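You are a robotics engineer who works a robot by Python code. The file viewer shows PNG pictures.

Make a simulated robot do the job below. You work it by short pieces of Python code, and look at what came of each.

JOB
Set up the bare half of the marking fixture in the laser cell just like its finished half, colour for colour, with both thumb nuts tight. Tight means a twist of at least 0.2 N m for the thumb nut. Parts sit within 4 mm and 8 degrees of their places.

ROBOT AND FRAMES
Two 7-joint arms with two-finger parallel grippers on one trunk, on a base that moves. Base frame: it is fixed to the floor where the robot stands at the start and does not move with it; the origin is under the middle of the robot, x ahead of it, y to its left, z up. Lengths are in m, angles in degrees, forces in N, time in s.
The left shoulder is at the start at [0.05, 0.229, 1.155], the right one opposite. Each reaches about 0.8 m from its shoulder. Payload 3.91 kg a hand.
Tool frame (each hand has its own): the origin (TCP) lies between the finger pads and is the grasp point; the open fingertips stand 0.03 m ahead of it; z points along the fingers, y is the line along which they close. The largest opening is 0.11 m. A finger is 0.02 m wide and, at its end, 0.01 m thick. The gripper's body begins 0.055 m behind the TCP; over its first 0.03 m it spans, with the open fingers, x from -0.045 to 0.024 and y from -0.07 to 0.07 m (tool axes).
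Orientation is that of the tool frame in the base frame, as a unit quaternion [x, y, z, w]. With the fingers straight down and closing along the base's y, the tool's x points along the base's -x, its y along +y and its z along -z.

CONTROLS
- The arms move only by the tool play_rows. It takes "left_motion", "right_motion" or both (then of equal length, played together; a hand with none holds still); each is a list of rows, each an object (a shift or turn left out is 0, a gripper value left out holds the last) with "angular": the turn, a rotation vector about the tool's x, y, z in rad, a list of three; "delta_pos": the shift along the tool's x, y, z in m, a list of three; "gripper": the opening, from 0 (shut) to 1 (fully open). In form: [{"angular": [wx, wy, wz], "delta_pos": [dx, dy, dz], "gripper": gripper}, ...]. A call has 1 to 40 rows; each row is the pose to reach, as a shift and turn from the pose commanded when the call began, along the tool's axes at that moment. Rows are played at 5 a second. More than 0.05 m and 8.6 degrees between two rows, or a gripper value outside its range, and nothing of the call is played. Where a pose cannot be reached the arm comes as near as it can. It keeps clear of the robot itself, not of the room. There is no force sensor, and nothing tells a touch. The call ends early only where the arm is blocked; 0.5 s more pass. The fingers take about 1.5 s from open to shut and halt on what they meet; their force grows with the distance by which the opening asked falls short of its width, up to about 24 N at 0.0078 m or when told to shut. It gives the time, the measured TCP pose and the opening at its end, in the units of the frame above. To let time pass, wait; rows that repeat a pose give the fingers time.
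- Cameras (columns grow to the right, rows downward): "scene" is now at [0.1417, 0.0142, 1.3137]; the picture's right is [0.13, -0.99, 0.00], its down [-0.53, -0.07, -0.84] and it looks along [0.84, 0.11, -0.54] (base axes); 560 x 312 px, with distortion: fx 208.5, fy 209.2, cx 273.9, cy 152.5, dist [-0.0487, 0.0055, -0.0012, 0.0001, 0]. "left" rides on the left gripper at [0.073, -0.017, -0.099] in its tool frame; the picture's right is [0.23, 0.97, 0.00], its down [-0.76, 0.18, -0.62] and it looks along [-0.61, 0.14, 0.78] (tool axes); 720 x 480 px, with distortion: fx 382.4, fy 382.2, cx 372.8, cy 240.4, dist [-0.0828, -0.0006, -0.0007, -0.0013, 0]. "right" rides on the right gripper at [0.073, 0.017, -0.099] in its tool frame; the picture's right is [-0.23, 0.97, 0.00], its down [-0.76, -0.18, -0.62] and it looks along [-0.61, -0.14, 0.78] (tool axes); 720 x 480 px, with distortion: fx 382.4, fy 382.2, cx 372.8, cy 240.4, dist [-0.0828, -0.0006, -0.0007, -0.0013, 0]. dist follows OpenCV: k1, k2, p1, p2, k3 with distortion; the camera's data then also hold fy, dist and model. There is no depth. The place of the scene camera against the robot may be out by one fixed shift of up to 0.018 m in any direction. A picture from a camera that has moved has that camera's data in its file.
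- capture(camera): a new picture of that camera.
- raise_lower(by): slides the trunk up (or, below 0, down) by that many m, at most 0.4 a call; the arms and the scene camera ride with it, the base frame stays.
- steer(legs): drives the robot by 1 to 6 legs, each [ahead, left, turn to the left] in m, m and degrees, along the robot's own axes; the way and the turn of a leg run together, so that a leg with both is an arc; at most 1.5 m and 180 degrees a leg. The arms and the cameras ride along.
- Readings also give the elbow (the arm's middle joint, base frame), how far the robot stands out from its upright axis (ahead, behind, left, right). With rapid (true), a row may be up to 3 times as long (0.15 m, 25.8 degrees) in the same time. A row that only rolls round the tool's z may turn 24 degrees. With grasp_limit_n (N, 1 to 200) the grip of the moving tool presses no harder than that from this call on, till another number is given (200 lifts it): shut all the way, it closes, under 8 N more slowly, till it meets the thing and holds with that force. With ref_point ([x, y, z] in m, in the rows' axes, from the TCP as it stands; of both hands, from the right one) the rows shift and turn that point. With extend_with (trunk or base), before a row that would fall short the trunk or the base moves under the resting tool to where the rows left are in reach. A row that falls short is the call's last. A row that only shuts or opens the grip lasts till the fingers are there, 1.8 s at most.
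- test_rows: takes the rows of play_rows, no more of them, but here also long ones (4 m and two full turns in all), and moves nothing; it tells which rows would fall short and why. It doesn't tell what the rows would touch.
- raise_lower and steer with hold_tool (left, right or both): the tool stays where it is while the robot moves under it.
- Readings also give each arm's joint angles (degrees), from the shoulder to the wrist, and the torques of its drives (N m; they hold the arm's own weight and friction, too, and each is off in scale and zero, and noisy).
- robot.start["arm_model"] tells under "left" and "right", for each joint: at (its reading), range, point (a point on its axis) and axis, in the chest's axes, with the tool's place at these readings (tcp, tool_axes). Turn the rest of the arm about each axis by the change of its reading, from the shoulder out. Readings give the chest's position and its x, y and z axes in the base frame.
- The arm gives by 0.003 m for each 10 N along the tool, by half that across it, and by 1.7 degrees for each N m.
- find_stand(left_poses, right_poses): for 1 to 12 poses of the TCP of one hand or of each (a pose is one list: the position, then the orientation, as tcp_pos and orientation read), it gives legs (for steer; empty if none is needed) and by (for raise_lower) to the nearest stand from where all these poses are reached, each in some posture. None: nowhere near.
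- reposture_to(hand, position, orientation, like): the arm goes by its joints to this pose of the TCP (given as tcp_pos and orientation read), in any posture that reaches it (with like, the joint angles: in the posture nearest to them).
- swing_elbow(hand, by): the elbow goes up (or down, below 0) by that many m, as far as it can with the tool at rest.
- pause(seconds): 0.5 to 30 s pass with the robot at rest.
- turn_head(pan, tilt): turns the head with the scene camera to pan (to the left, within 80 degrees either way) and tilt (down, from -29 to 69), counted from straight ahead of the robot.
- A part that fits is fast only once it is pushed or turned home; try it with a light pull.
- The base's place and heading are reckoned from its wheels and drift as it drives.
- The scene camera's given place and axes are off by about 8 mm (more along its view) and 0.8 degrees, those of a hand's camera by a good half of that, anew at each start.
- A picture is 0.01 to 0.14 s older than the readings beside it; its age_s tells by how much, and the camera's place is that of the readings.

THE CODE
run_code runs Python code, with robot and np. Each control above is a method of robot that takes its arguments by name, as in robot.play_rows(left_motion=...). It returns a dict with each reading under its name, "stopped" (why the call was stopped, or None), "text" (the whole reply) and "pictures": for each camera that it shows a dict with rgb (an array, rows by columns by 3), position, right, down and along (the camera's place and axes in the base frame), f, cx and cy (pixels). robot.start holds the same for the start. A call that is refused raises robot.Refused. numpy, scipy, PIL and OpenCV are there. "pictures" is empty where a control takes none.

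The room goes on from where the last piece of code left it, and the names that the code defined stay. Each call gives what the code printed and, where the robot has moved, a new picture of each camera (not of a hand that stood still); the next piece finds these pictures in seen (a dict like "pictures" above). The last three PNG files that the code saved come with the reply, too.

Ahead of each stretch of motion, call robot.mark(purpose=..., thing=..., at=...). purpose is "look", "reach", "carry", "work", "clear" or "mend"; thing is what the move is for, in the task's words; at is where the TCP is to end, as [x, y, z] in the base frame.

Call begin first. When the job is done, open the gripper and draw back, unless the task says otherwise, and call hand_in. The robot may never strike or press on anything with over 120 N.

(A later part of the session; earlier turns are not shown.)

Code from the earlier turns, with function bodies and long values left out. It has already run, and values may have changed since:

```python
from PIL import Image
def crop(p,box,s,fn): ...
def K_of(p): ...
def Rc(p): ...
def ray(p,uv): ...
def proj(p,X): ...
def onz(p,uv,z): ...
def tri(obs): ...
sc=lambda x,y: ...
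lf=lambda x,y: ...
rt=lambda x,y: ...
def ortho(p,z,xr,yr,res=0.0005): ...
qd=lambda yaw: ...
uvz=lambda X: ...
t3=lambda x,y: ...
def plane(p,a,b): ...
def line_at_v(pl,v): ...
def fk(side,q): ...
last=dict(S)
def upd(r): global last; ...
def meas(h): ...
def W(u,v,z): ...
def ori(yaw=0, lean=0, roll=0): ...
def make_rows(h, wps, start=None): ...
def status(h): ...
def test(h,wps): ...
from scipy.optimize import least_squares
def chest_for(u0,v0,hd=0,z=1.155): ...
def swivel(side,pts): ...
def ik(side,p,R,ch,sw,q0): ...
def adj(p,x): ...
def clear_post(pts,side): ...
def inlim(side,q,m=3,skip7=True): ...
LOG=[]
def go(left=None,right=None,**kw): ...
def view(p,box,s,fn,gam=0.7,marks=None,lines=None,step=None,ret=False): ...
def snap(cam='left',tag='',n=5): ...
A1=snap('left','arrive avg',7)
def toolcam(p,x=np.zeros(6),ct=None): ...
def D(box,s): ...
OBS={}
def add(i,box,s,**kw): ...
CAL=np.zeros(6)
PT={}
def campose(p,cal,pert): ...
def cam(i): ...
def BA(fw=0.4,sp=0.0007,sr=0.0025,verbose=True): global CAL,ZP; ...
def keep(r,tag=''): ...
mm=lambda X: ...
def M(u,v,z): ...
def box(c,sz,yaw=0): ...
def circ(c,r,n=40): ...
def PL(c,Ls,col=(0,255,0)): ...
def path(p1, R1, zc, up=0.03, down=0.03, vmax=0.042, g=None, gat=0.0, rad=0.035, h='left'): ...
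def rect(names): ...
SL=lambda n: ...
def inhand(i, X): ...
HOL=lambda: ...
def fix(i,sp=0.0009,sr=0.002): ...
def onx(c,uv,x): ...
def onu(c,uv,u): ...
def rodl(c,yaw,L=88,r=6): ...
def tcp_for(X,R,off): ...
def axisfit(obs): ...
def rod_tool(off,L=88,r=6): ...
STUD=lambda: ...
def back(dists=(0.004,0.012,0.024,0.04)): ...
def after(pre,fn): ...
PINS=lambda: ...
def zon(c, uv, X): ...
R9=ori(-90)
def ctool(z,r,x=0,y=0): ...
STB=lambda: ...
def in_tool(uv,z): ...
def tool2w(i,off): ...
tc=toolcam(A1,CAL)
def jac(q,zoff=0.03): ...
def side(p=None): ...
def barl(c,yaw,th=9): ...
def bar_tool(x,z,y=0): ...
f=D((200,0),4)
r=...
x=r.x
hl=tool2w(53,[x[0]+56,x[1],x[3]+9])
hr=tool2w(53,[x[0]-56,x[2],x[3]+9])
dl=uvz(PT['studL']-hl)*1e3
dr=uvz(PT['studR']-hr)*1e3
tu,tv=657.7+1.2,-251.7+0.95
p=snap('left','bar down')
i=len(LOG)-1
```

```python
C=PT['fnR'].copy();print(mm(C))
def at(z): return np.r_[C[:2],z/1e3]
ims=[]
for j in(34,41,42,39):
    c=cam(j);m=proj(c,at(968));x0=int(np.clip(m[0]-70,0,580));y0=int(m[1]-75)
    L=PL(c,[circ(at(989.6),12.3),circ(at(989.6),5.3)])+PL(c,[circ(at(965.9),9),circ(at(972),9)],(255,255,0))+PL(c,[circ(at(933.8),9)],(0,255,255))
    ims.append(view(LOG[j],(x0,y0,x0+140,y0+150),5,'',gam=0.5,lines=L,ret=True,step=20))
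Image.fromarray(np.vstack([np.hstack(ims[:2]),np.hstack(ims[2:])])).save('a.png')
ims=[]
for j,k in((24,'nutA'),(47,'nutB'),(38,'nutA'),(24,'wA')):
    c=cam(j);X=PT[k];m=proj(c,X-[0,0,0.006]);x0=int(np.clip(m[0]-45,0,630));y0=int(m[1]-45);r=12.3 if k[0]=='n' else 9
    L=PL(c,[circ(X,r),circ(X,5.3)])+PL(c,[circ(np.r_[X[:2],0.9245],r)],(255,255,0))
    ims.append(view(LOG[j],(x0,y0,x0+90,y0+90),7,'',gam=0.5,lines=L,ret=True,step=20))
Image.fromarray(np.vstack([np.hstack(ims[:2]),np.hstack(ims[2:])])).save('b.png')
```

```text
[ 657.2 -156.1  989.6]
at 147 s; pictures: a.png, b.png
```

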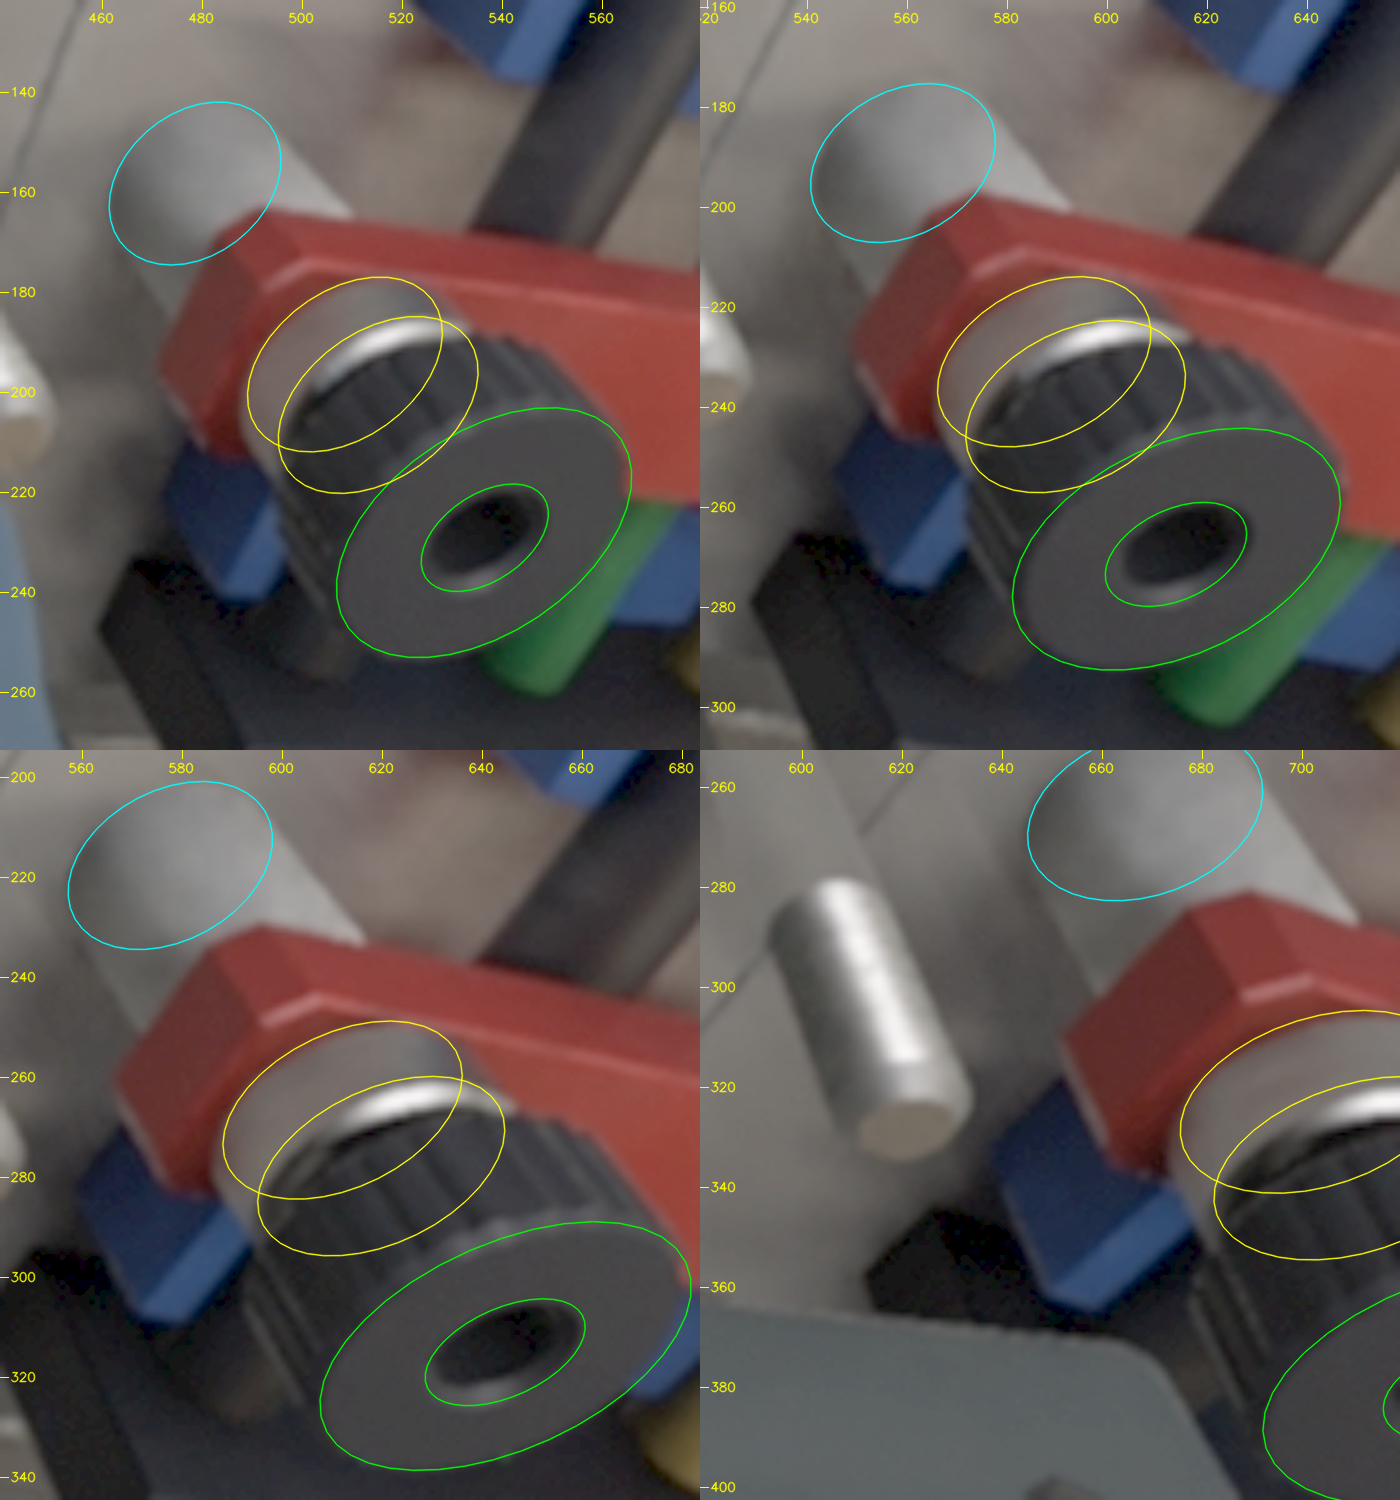

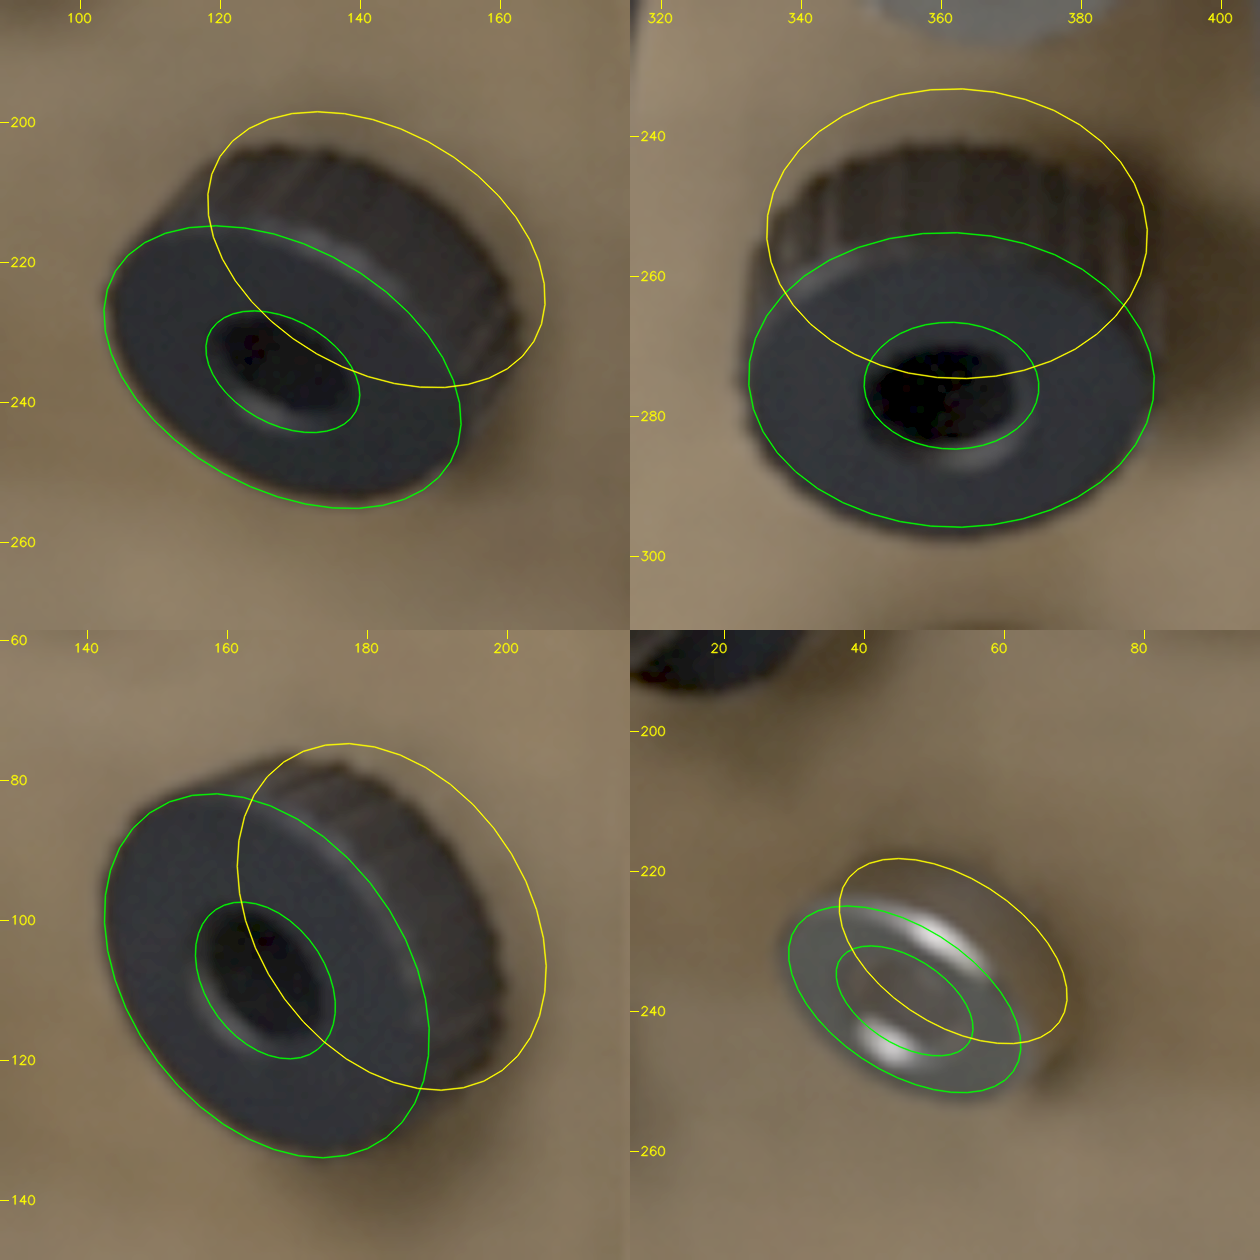

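```python
add(55,(200,0),4,bpL=(92,303),bpM=(89,642),bpR=(88,912),studL=(876,139),s1nl=(357,73),s1fl=(561,121));OBS[55].update(bh=(552,274.7),bh2=(631.7,226.3),pR=(152,172.7))
robot.mark(purpose='clear',thing='red clamp bar',at=M(tu,tv,1030).tolist())
go(left=[dict(p=M(tu-0.3,tv-0.2,991),n=1),dict(g=0.03,n=1)])
robot.mark(purpose='reach',thing='washer',at=M(692.3,-436.8,955.8).tolist())
wp=path(M(692.3,-436.8,955.8),R9,1.035,up=0.03,down=0.04);test('left',wp);go(left=wp)
p=snap('left','at wA');i=len(LOG)-1
view(p,(270,100,470,260),6,'a.png',gam=0.55,lines=PL(tc,[ctool(25.8,9),ctool(25.8,5.5),ctool(32,9.5)]))
```

```text
left t 147.9 uvz [ 0.659  -0.2516  0.9916] yaw/lean/roll [-89.3   0.1  -0.1] w 0.0305 meas-cmd mm [ 0.4 -0.6  0.6] 
   elbow [0.5075 0.001  1.13  ] q [75.0, 67.6, -67.8, 111.4, 87.8, -99.7, -26.8] tq [10.14, 1.2, 6.07, 0.18, -0.01, 0.0, 0.16] chest z 1.1603
11 every row is in reach
left t 150.5 uvz [ 0.6925 -0.4373  0.9562] yaw/lean/roll [-89.9  -0.1  -0.2] w 0.0305 meas-cmd mm [ 0.2 -0.5  0.4] 
   elbow [ 0.5889 -0.1593  1.1209] q [80.8, 34.1, -78.9, 88.3, 82.3, -95.7, -16.7] tq [14.48, 0.03, 6.4, 0.73, -0.05, 0.17, 0.15] chest z 1.1579
pic 56 at wA
at 151 s; pictures: scene, left, a.png
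```

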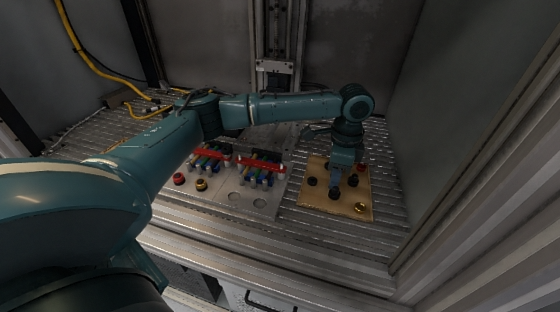

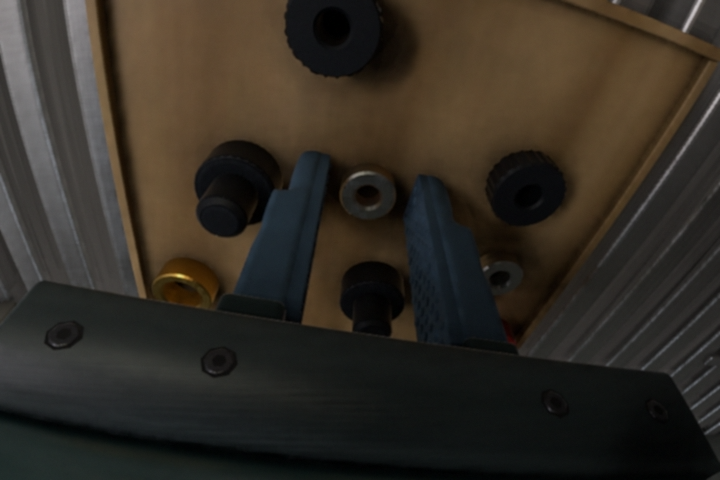

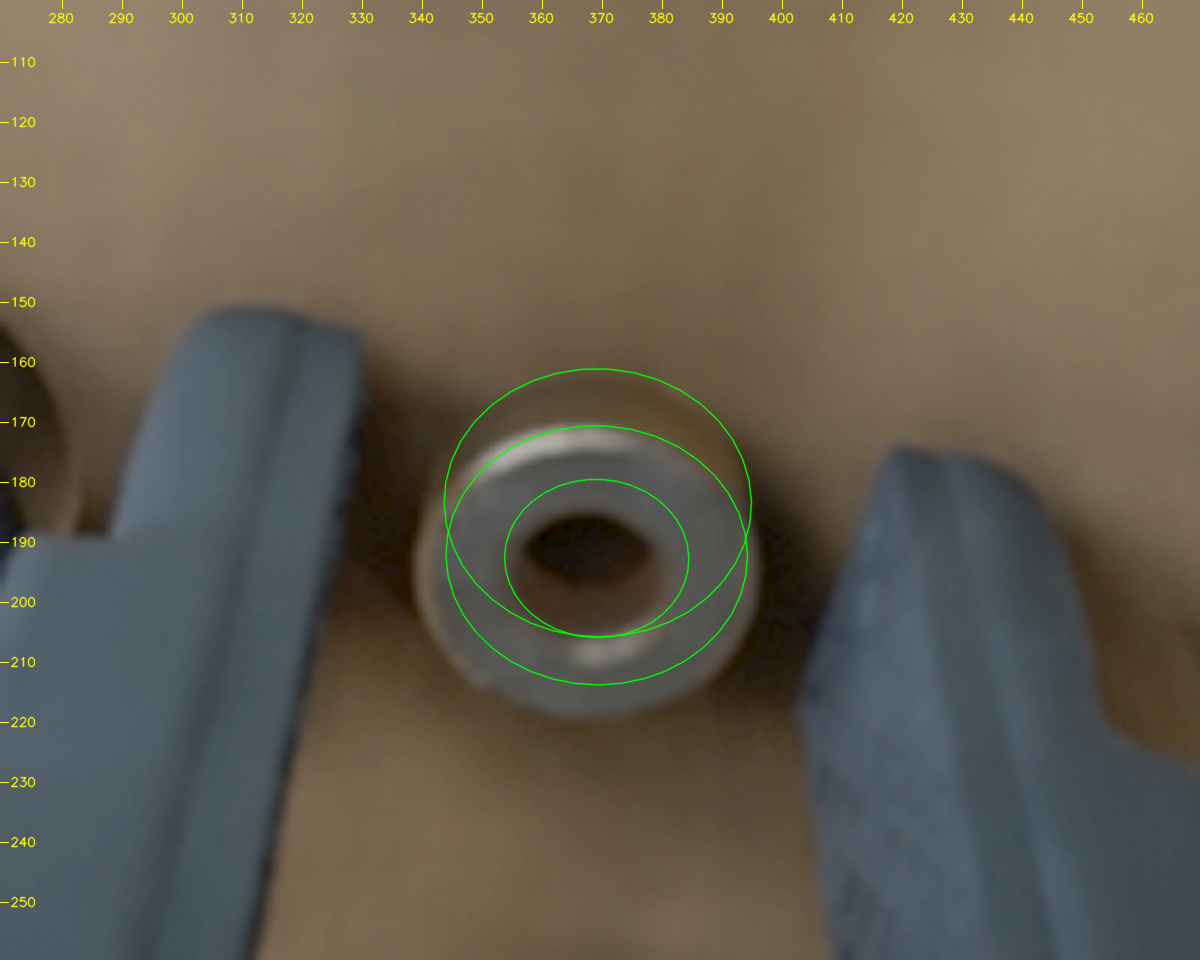

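```python
add(56,(270,100),6,wA=(587,581));OBS[56].update(nutA=(332,26),nutB=(528.5,197.5),wB=(501,279),m1top=(219.5,217))
go(left=[dict(g=0.0,n=1)],grasp_limit_n=14)
assert 0.017<last['left_width']<0.022
robot.mark(purpose='carry',thing='washer',at=M(657.3,-193.9,998).tolist())
go(left=path(M(657.3,-193.9,1018.5),R9,1.035,up=0.05,down=0.006))
p=snap('left','washer over studL');i=len(LOG)-1
view(p,(200,0,560,330),4,'a.png',gam=0.55,lines=PL(tc,[ctool(24.5,9.3,-1),ctool(24.5,5.5,-1),ctool(31.5,10.1,-1)])+PL(cam(i),PINS()+STUD(),(255,255,0)))
view(p,(200,0,560,330),4,'b.png',gam=0.55)
```

```text
left t 151.8 uvz [ 0.6925 -0.4373  0.9562] yaw/lean/roll [-89.9  -0.1  -0.2] w 0.0193 meas-cmd mm [ 0.2 -0.5  0.4] 
   elbow [ 0.5889 -0.1593  1.1209] q [80.8, 34.1, -78.9, 88.3, 82.3, -95.7, -16.7] tq [14.81, -0.04, 6.33, 0.42, 0.05, 0.07, 0.05] chest z 1.1579
left t 154.7 uvz [ 0.6585 -0.1964  1.019 ] yaw/lean/roll [-89.9  -0.1  -0.2] w 0.0192 meas-cmd mm [ 1.2 -2.5  0.5] 
   elbow [0.4725 0.0319 1.1512] q [79.8, 76.5, -69.2, 111.3, 91.8, -101.2, -35.2] tq [8.83, 1.42, 6.66, -0.25, 0.1, 0.04, 0.15] chest z 1.1618
pic 57 washer over studL
at 155 s; pictures: scene, left, a.png, b.png
```

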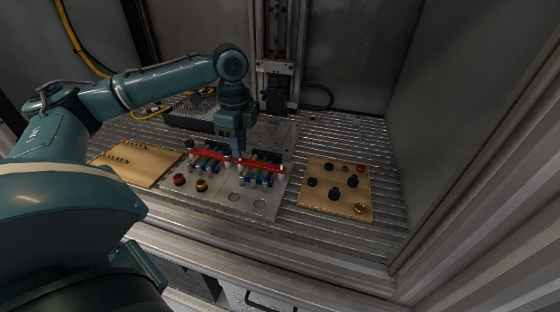

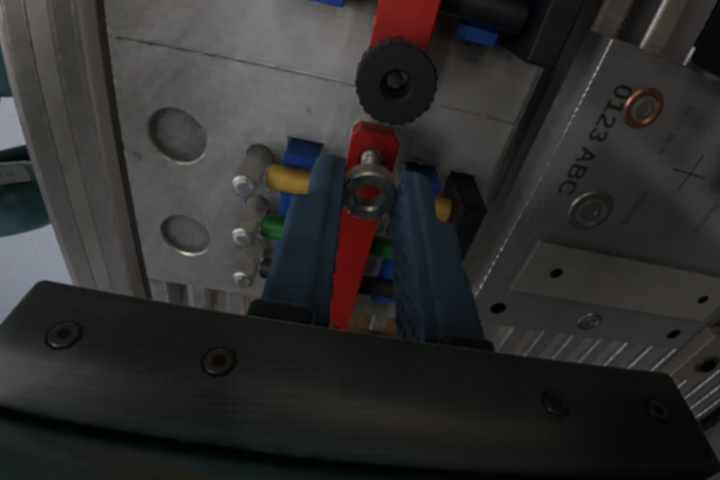

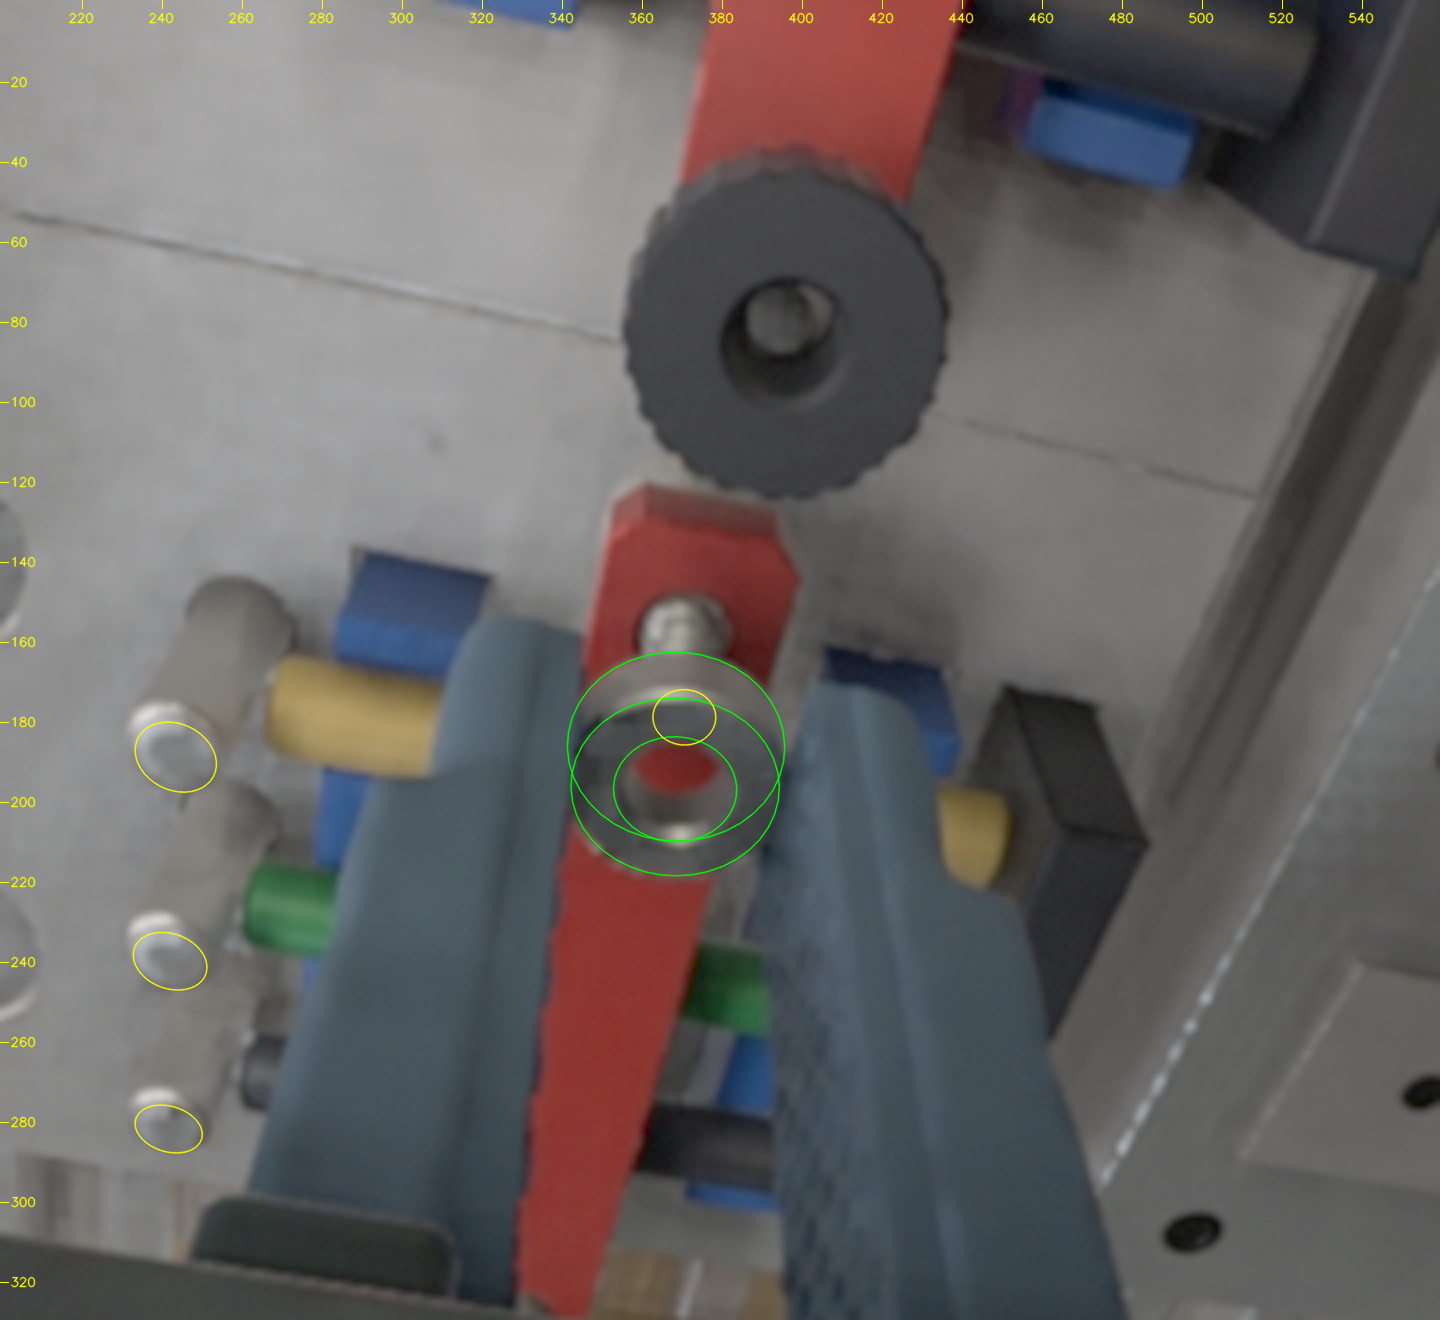

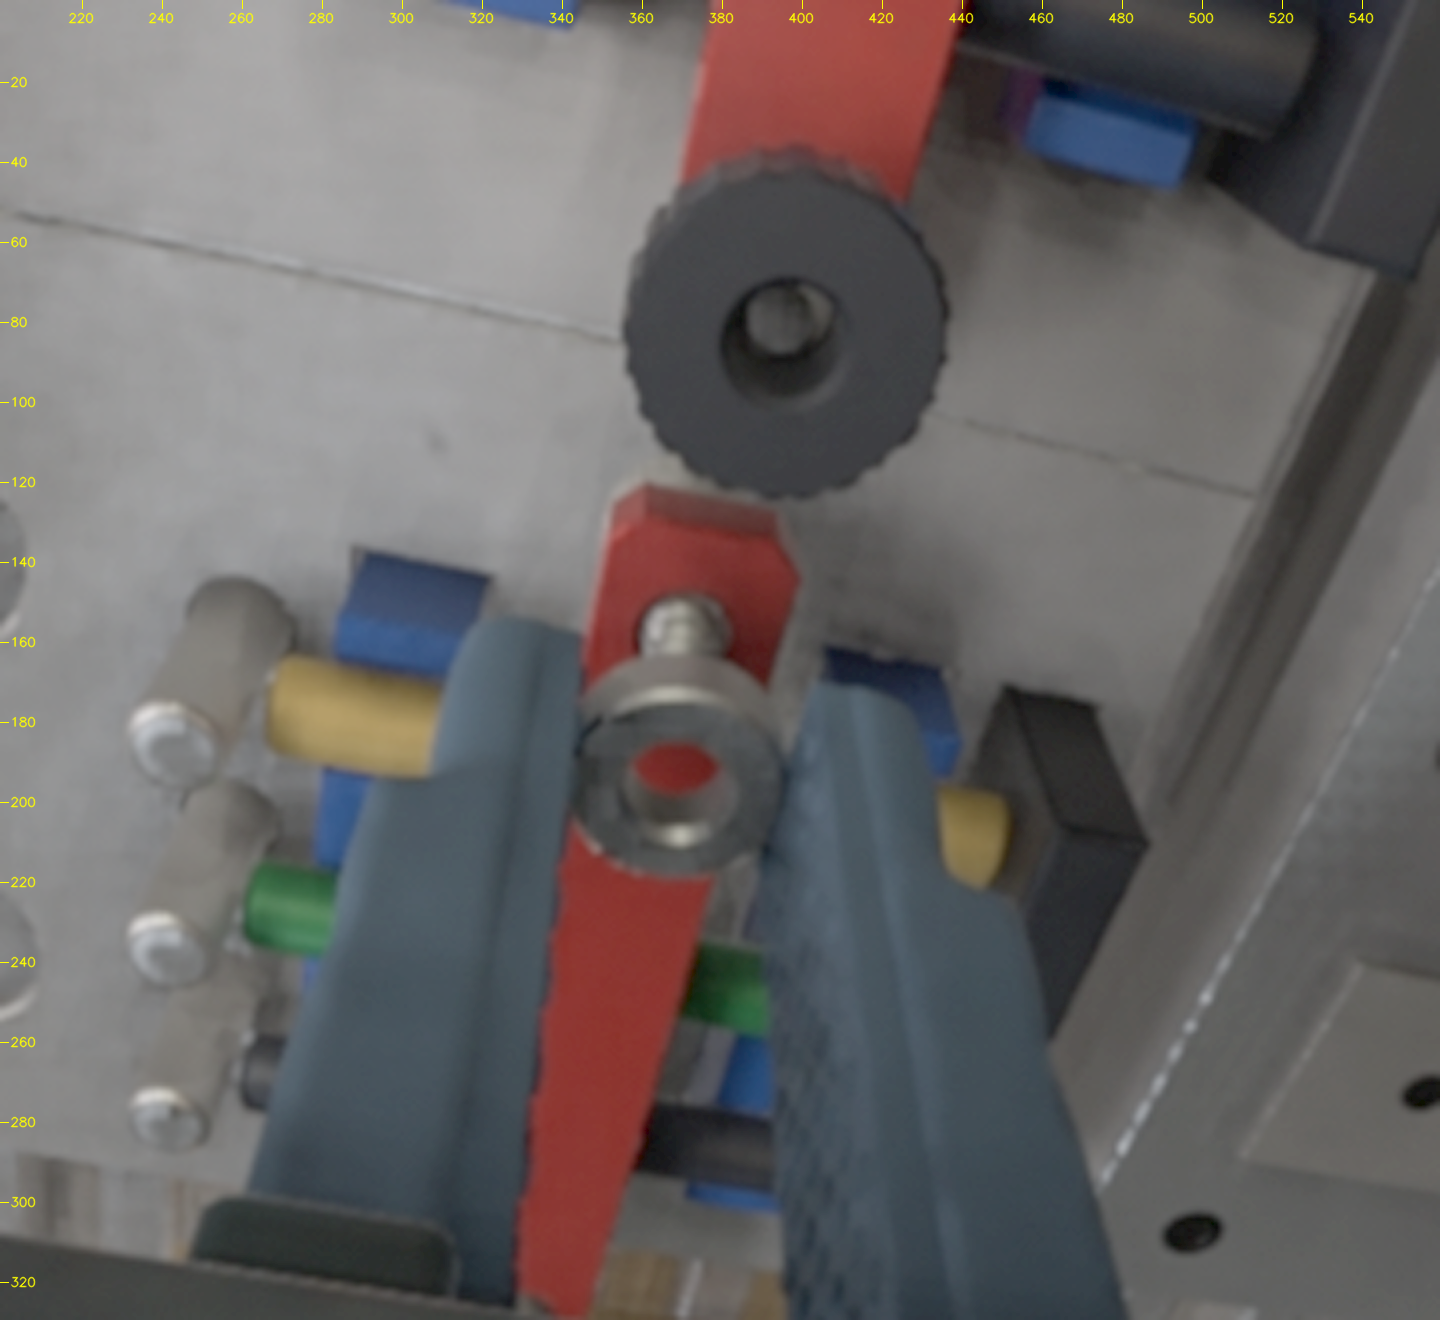

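```python
add(57,(200,0),4,bpL=(176,749),bpM=(169,953),bpR=(168,1122),st2=(435,440),bh=(1192,1233),bh2=(1423,1092),fnR=(785,345),s1nl=(352,544),s1fl=(496,577),clB=(1256,496))
OBS[57].update(pL=(177,135),pR=(185,235.3),clF=(112,37))
BA(verbose=False)
for k in('studL','studR','fnR','wB','nutA','nutB','m1top','m2top','gold','red','pL','pR'): print(k,mm(PT[k]))
tc=toolcam(A1,CAL)
o=in_tool(D((200,0),4)(678,790),24.5);X=tool2w(57,[o[0],o[1],31.5]);d=uvz(PT['studL']-X)*1e3;print(o,mm(X),d)
assert np.abs(d[:2]).max()<2
tu,tv=657.3+d[0],-193.9+d[1]
go(left=[dict(p=M(tu,tv,1016),n=1),dict(p=M(tu,tv,1007),v=0.003)])
print(side())
p=snap('left','washer started');i=len(LOG)-1
view(p,(290,110,450,250),6,'a.png',gam=0.55,lines=PL(tc,[ctool(24.5,9.3,*o[:2]),ctool(24.5,5.5,*o[:2])]))
```

```text
CAL mm [-2.8308  1.9943  6.7446] deg [ 0.0569  0.0806 -0.1623] sd [0.2469 0.1988 0.3776] [0.083  0.0628 0.0576] plate [0.9337 0.0004 0.0003] 0.00044464227587243343
finger res [-0.5  0.3  0.6  1.3 -0.4 -0.5 -0.8  1.3 -0.4 -0.4  2.1  0.1 -1.5 -0.6  2.7  0.8 -1.7 -0.5  3.2  1.3]
6 rms 0.48 pert [ 0.7  0.4 -0. ] [-0.02  0.07 -0.08] {'cFR': [-1.5, 0.4], 'studR': [-0.4, 1.3]}
7 rms 0.47 pert [ 0.3 -0.7 -3.2] [0.22 0.02 0.17] {'vb1fl': [-0.1, -1.2], 'trBL': [1.3, -0.7]}
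8 rms 0.35 pert [-0.7 -1.3 -0. ] [-0.41  0.09 -0.03] {}
9 rms 0.34 pert [ 0.5  0.5 -0.2] [ 0.03  0.02 -0.09] {}
10 rms 0.14 pert [-0.2  0.5  0.2] [ 0.03 -0.03  0.07] {}
12 rms 0.35 pert [ 0.5 -0.  -0.5] [-0.1  -0.1  -0.07] {}
14 rms 0.27 pert [-0.3 -0.1  0.7] [-0.02  0.02  0.1 ] {}
15 rms 0.31 pert [ 1.   0.2 -0.6] [-0.04 -0.04  0.14] {}
16 rms 0.6 pert [-0.3  0.7 -1. ] [-0.21 -0.13  0.02] {'s1fl': [-0.2, -1.5]}
18 rms 0.32 pert [-0.8 -1.5 -0. ] [ 0.1   0.01 -0.16] {}
19 rms 0.28 pert [-0.4 -1.3  0.8] [-0.01  0.01 -0.11] {}
20 rms 0.15 pert [-0.1 -1.2  0.1] [-0.02  0.   -0.  ] {}
21 rms 0.41 pert [-0.3  0.2 -0.3] [-0.03 -0.02 -0.01] {}
23 rms 0.3 pert [-0.7  0.5 -0.2] [0.12 0.03 0.  ] {}
24 rms 0.22 pert [-0.6 -0.1 -1.2] [ 0.02  0.12 -0.19] {}
26 rms 0.29 pert [0.8 0.4 0.4] [-0.11 -0.03  0.07] {}
27 rms 0.25 pert [ 0.7  0.  -0.4] [ 0.06 -0.   -0.11] {}
28 rms 0.11 pert [0.8 0.5 0.4] [-0.   -0.01  0.01] {}
29 rms 0.27 pert [-0.4 -0.2 -0.3] [0.   0.05 0.03] {}
30 rms 0.43 pert [-0.6 -0.9 -0.8] [ 0.09  0.03 -0.23] {}
31 rms 0.29 pert [ 0.2 -0.3  0.1] [-0.03 -0.09  0.25] {}
34 rms 0.42 pert [-0.5 -0.4 -0.5] [-0.08  0.07  0.23] {}
35 rms 0.31 pert [-0.1  0.1  1.5] [-0.08 -0.01  0.1 ] {}
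38 rms 0.52 pert [-0.1  0.7 -0.3] [0.14 0.05 0.03] {'cBR': [0.9, 1.1]}
39 rms 0.2 pert [0.3 0.3 0.3] [ 0.02 -0.09 -0.02] {}
41 rms 0.59 pert [ 0.3 -0.7 -0.1] [-0.09 -0.1  -0.07] {'st2': [-1.2, 0.7], 'nutA': [-0.3, 1.2], 'spA': [0.3, -1.2]}
42 rms 0.48 pert [-0.5 -0.1 -0.1] [-0.02  0.13 -0.16] {}
43 rms 0.31 pert [-1.6  0.1  0.7] [-0.02  0.01 -0.11] {}
44 rms 0.64 pert [1.  1.3 1.3] [ 0.19  0.08 -0.03] {'bpM': [0.5, 1.1], 'bpR': [0.3, 1.1], 'clF': [-0.5, -1.9]}
46 rms 0.86 pert [-0.   0.2  0.9] [-0.05 -0.13  0.1 ] {'clB': [2.5, 0.1], 'pL': [-1.3, -0.3], 'bpL': [0.2, 1.8]}
47 rms 0.37 pert [-0.   0.2 -0.8] [ 0.01 -0.03  0.09] {}
48 rms 0.41 pert [1.1 0.3 0.1] [ 0.04 -0.4   0.15] {}
53 rms 1.13 pert [-0.5 -0.4  0.7] [-0.26  0.01 -0.17] {'cFR': [-5.0, -0.7]}
55 rms 0.39 pert [0.1 0.5 2.9] [-0.17 -0.1  -0.13] {}
56 rms 0.2 pert [-0.1  0.5 -1.1] [0.03 0.06 0.09] {}
57 rms 0.7 pert [ 0.2 -0.1  0.8] [0.06 0.19 0.19] {'clB': [-1.4, -0.3], 'clF': [-2.3, -0.4]}
studL [ 657.8 -194.3  982. ]
studR [ 658.9 -305.9  982.4]
fnR [ 657.1 -156.3  989.9]
wB [ 755.9 -463.   931. ]
nutA [ 670.4 -384.1  939. ]
nutB [ 743.4 -419.2  938.7]
m1top [ 646.8 -441.   952.6]
m2top [ 703.8 -484.3  953.8]
gold [ 623.4 -501.2  935.8]
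red [ 769.  -505.6  935.8]
pL [ 563.7 -219.5  933.2]
pR [ 564.6 -283.1  933.5]
[-0.91  0.27 24.5 ] [ 657.7 -194.9  987.8] [ 0.0472  0.5616 -5.7869]
left t 155.7 uvz [ 0.6574 -0.1948  1.0094] yaw/lean/roll [-89.9  -0.   -0.2] w 0.0192 meas-cmd mm [ 0.  -1.5  2.4] 
   elbow [0.4736 0.0333 1.1469] q [78.4, 77.0, -69.7, 111.6, 91.0, -99.3, -35.6] tq [7.85, 2.62, 5.5, -0.48, -0.14, -0.22, 0.06] chest z 1.1618
[ 0.2 -1.7]
pic 58 washer started
at 156 s; pictures: scene, left, a.png
```

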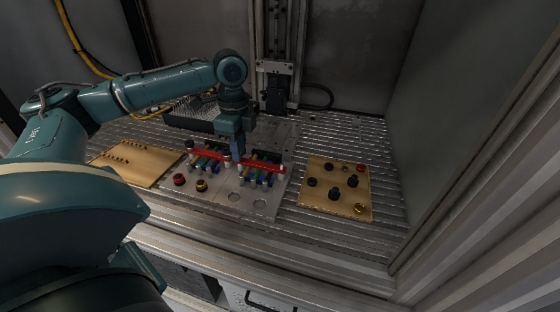

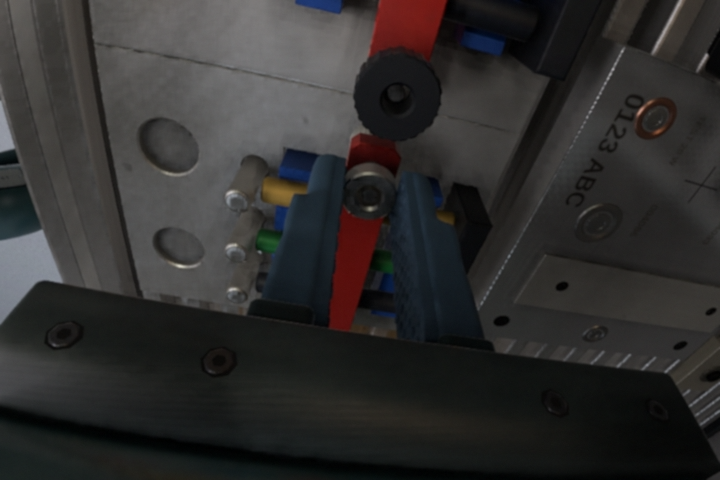

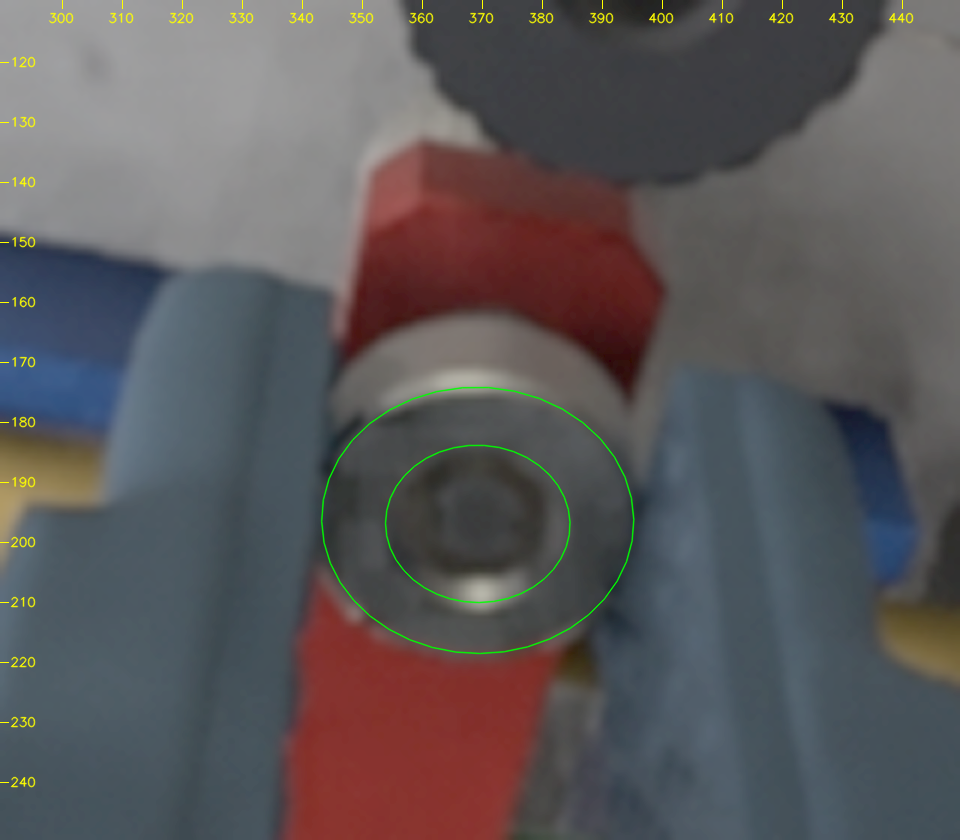

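```python
import inspect
robot.mark(purpose='carry',thing='washer',at=M(657.35,-193.8,997.3).tolist())
r=go(left=[dict(p=M(657.35,-193.7,1003),n=1),dict(p=M(657.35,-193.8,999.5),n=1),dict(p=M(657.35,-193.8,997.3),n=1)])
print(side(), last['left_joint torques'])
p=snap('left','washerA down')
view(p,(220,150,520,400),3,'a.png')
```

```text
left t 156.6 uvz [ 0.6584 -0.1946  0.9994] yaw/lean/roll [-89.9  -0.1  -0.1] w 0.0192 meas-cmd mm [ 1.1 -0.8  2.1] 
   elbow [0.4697 0.0321 1.1477] q [77.3, 77.0, -70.3, 111.7, 90.1, -98.0, -35.6] tq [8.18, 1.8, 5.93, -0.32, -0.08, 0.09, 0.12] chest z 1.1618
[-0.4 -0.4] [8.18, 1.8, 5.93, -0.32, -0.08, 0.09, 0.12]
pic 59 washerA down
at 157 s; pictures: scene, left, a.png
```

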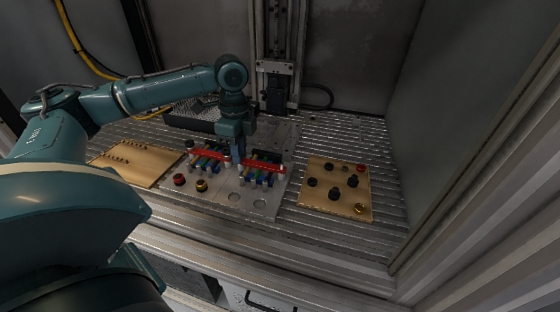

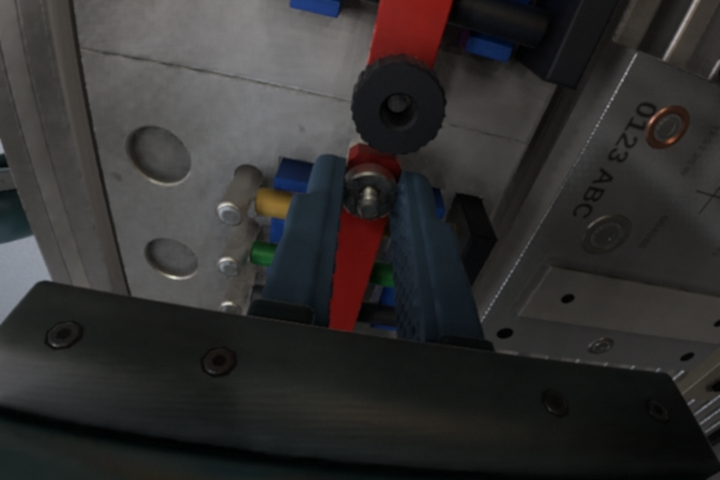

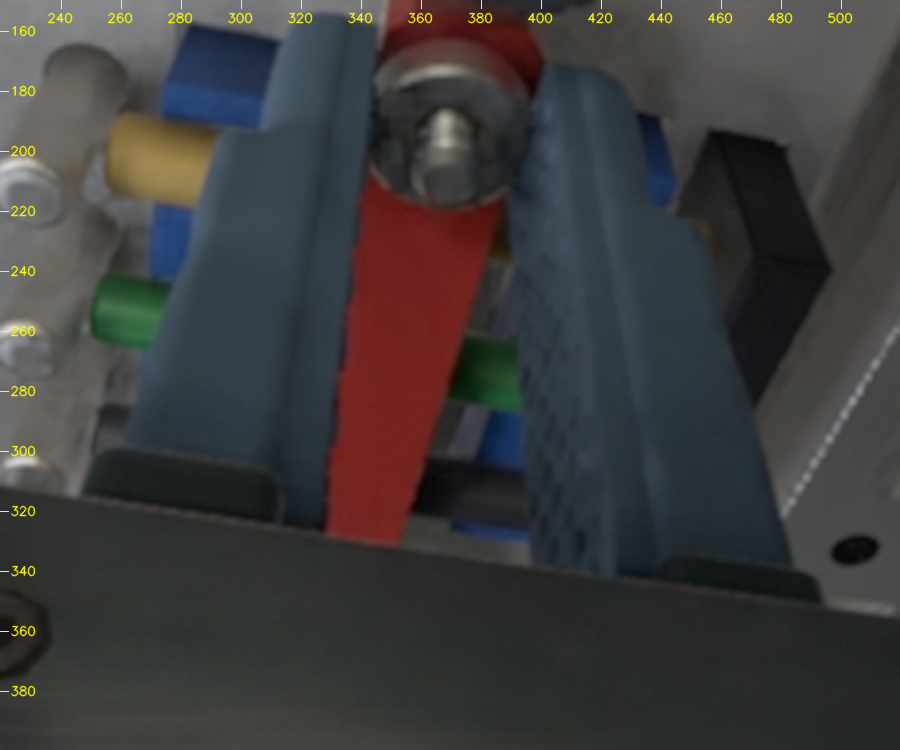

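```python
pre=[dict(g=0.030,n=1)]
wp=after(pre,lambda:path(M(755.9,-463.0,980),R9,1.035,up=0.022,down=0.02))
t=test('left',wp+[dict(p=M(755.9,-463.0,955.8),n=1)])
robot.mark(purpose='clear',thing='washer',at=M(657.35,-193.8,1020).tolist())
r=go(left=pre)
robot.mark(purpose='reach',thing='washer',at=M(755.9,-463.0,955.8).tolist())
r=go(left=path(M(755.9,-463.0,980),R9,1.035,up=0.022,down=0.02))
p=snap('left','washerB hover');i=len(LOG)-1
c=cam(i)
view(p,(220,60,520,310),3,'a.png',lines=PL(c,[circ(M(755.9,-463.0,931.5),10),circ(M(743.4,-419.2,938.7),12.5),circ(M(769,-505.6,935.8),13)]))
```

```text
15 every row is in reach
left t 157.2 uvz [ 0.658  -0.1949  0.9981] yaw/lean/roll [-89.9  -0.1  -0.2] w 0.0303 meas-cmd mm [ 0.7 -1.1  0.8] 
   elbow [0.4697 0.0321 1.1477] q [77.2, 77.1, -70.4, 111.7, 90.0, -97.8, -35.6] tq [8.53, 1.86, 6.3, -0.03, 0.06, 0.04, 0.07] chest z 1.1618
left t 160.3 uvz [ 0.7568 -0.4628  0.9802] yaw/lean/roll [-89.9  -0.1  -0.2] w 0.0303 meas-cmd mm [0.9 0.2 0.2] 
   elbow [ 0.594  -0.2113  1.135 ] q [84.2, 24.0, -77.2, 65.9, 80.9, -97.5, -29.0] tq [17.27, 0.13, 6.0, 0.78, 0.08, 0.06, 0.1] chest z 1.1599
pic 60 washerB hover
at 160 s; pictures: scene, left, a.png
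```

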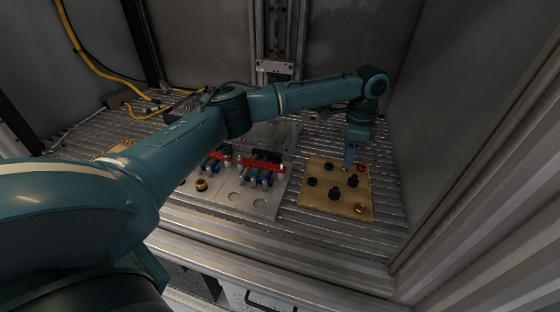

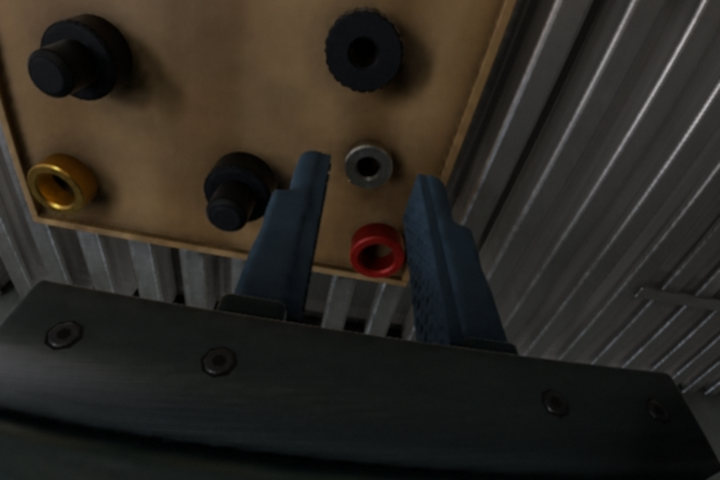

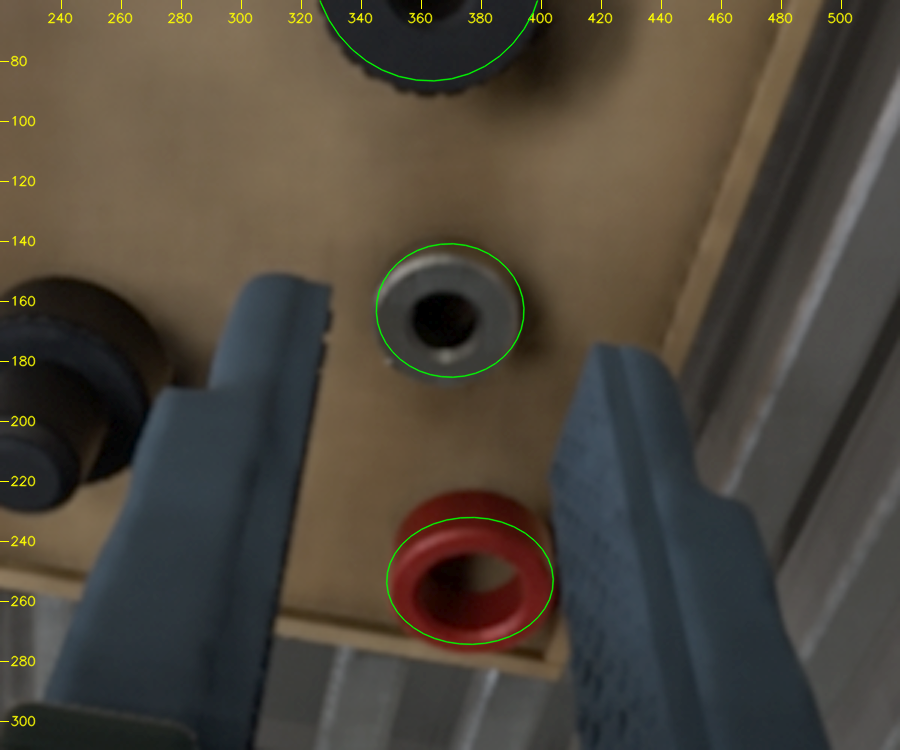

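```python
f=D((220,60,520,310),3)
print('washerB',mm(onz(cam(60),f(447,320),0.9315)))
print('red',mm(onz(cam(60),f(472,589),0.9358)))
a=view(LOG[60],(300,0,440,120),6,'a.png',gam=0.5,ret=True)
b=view(LOG[60],(10,0,150,120),6,'a.png',gam=0.5,ret=True)
Image.fromarray(np.hstack([b,a])).save('a.png')
a=view(LOG[60],(170,130,310,250),6,'a.png',gam=0.5,ret=True)
b=view(LOG[60],(10,130,150,250),6,'a.png',gam=0.5,ret=True)
Image.fromarray(np.hstack([b,a])).save('b.png')
```

```text
washerB [ 755.8 -464.2  931.5]
red [ 769.7 -506.7  935.8]
at 160 s; pictures: a.png, b.png
```

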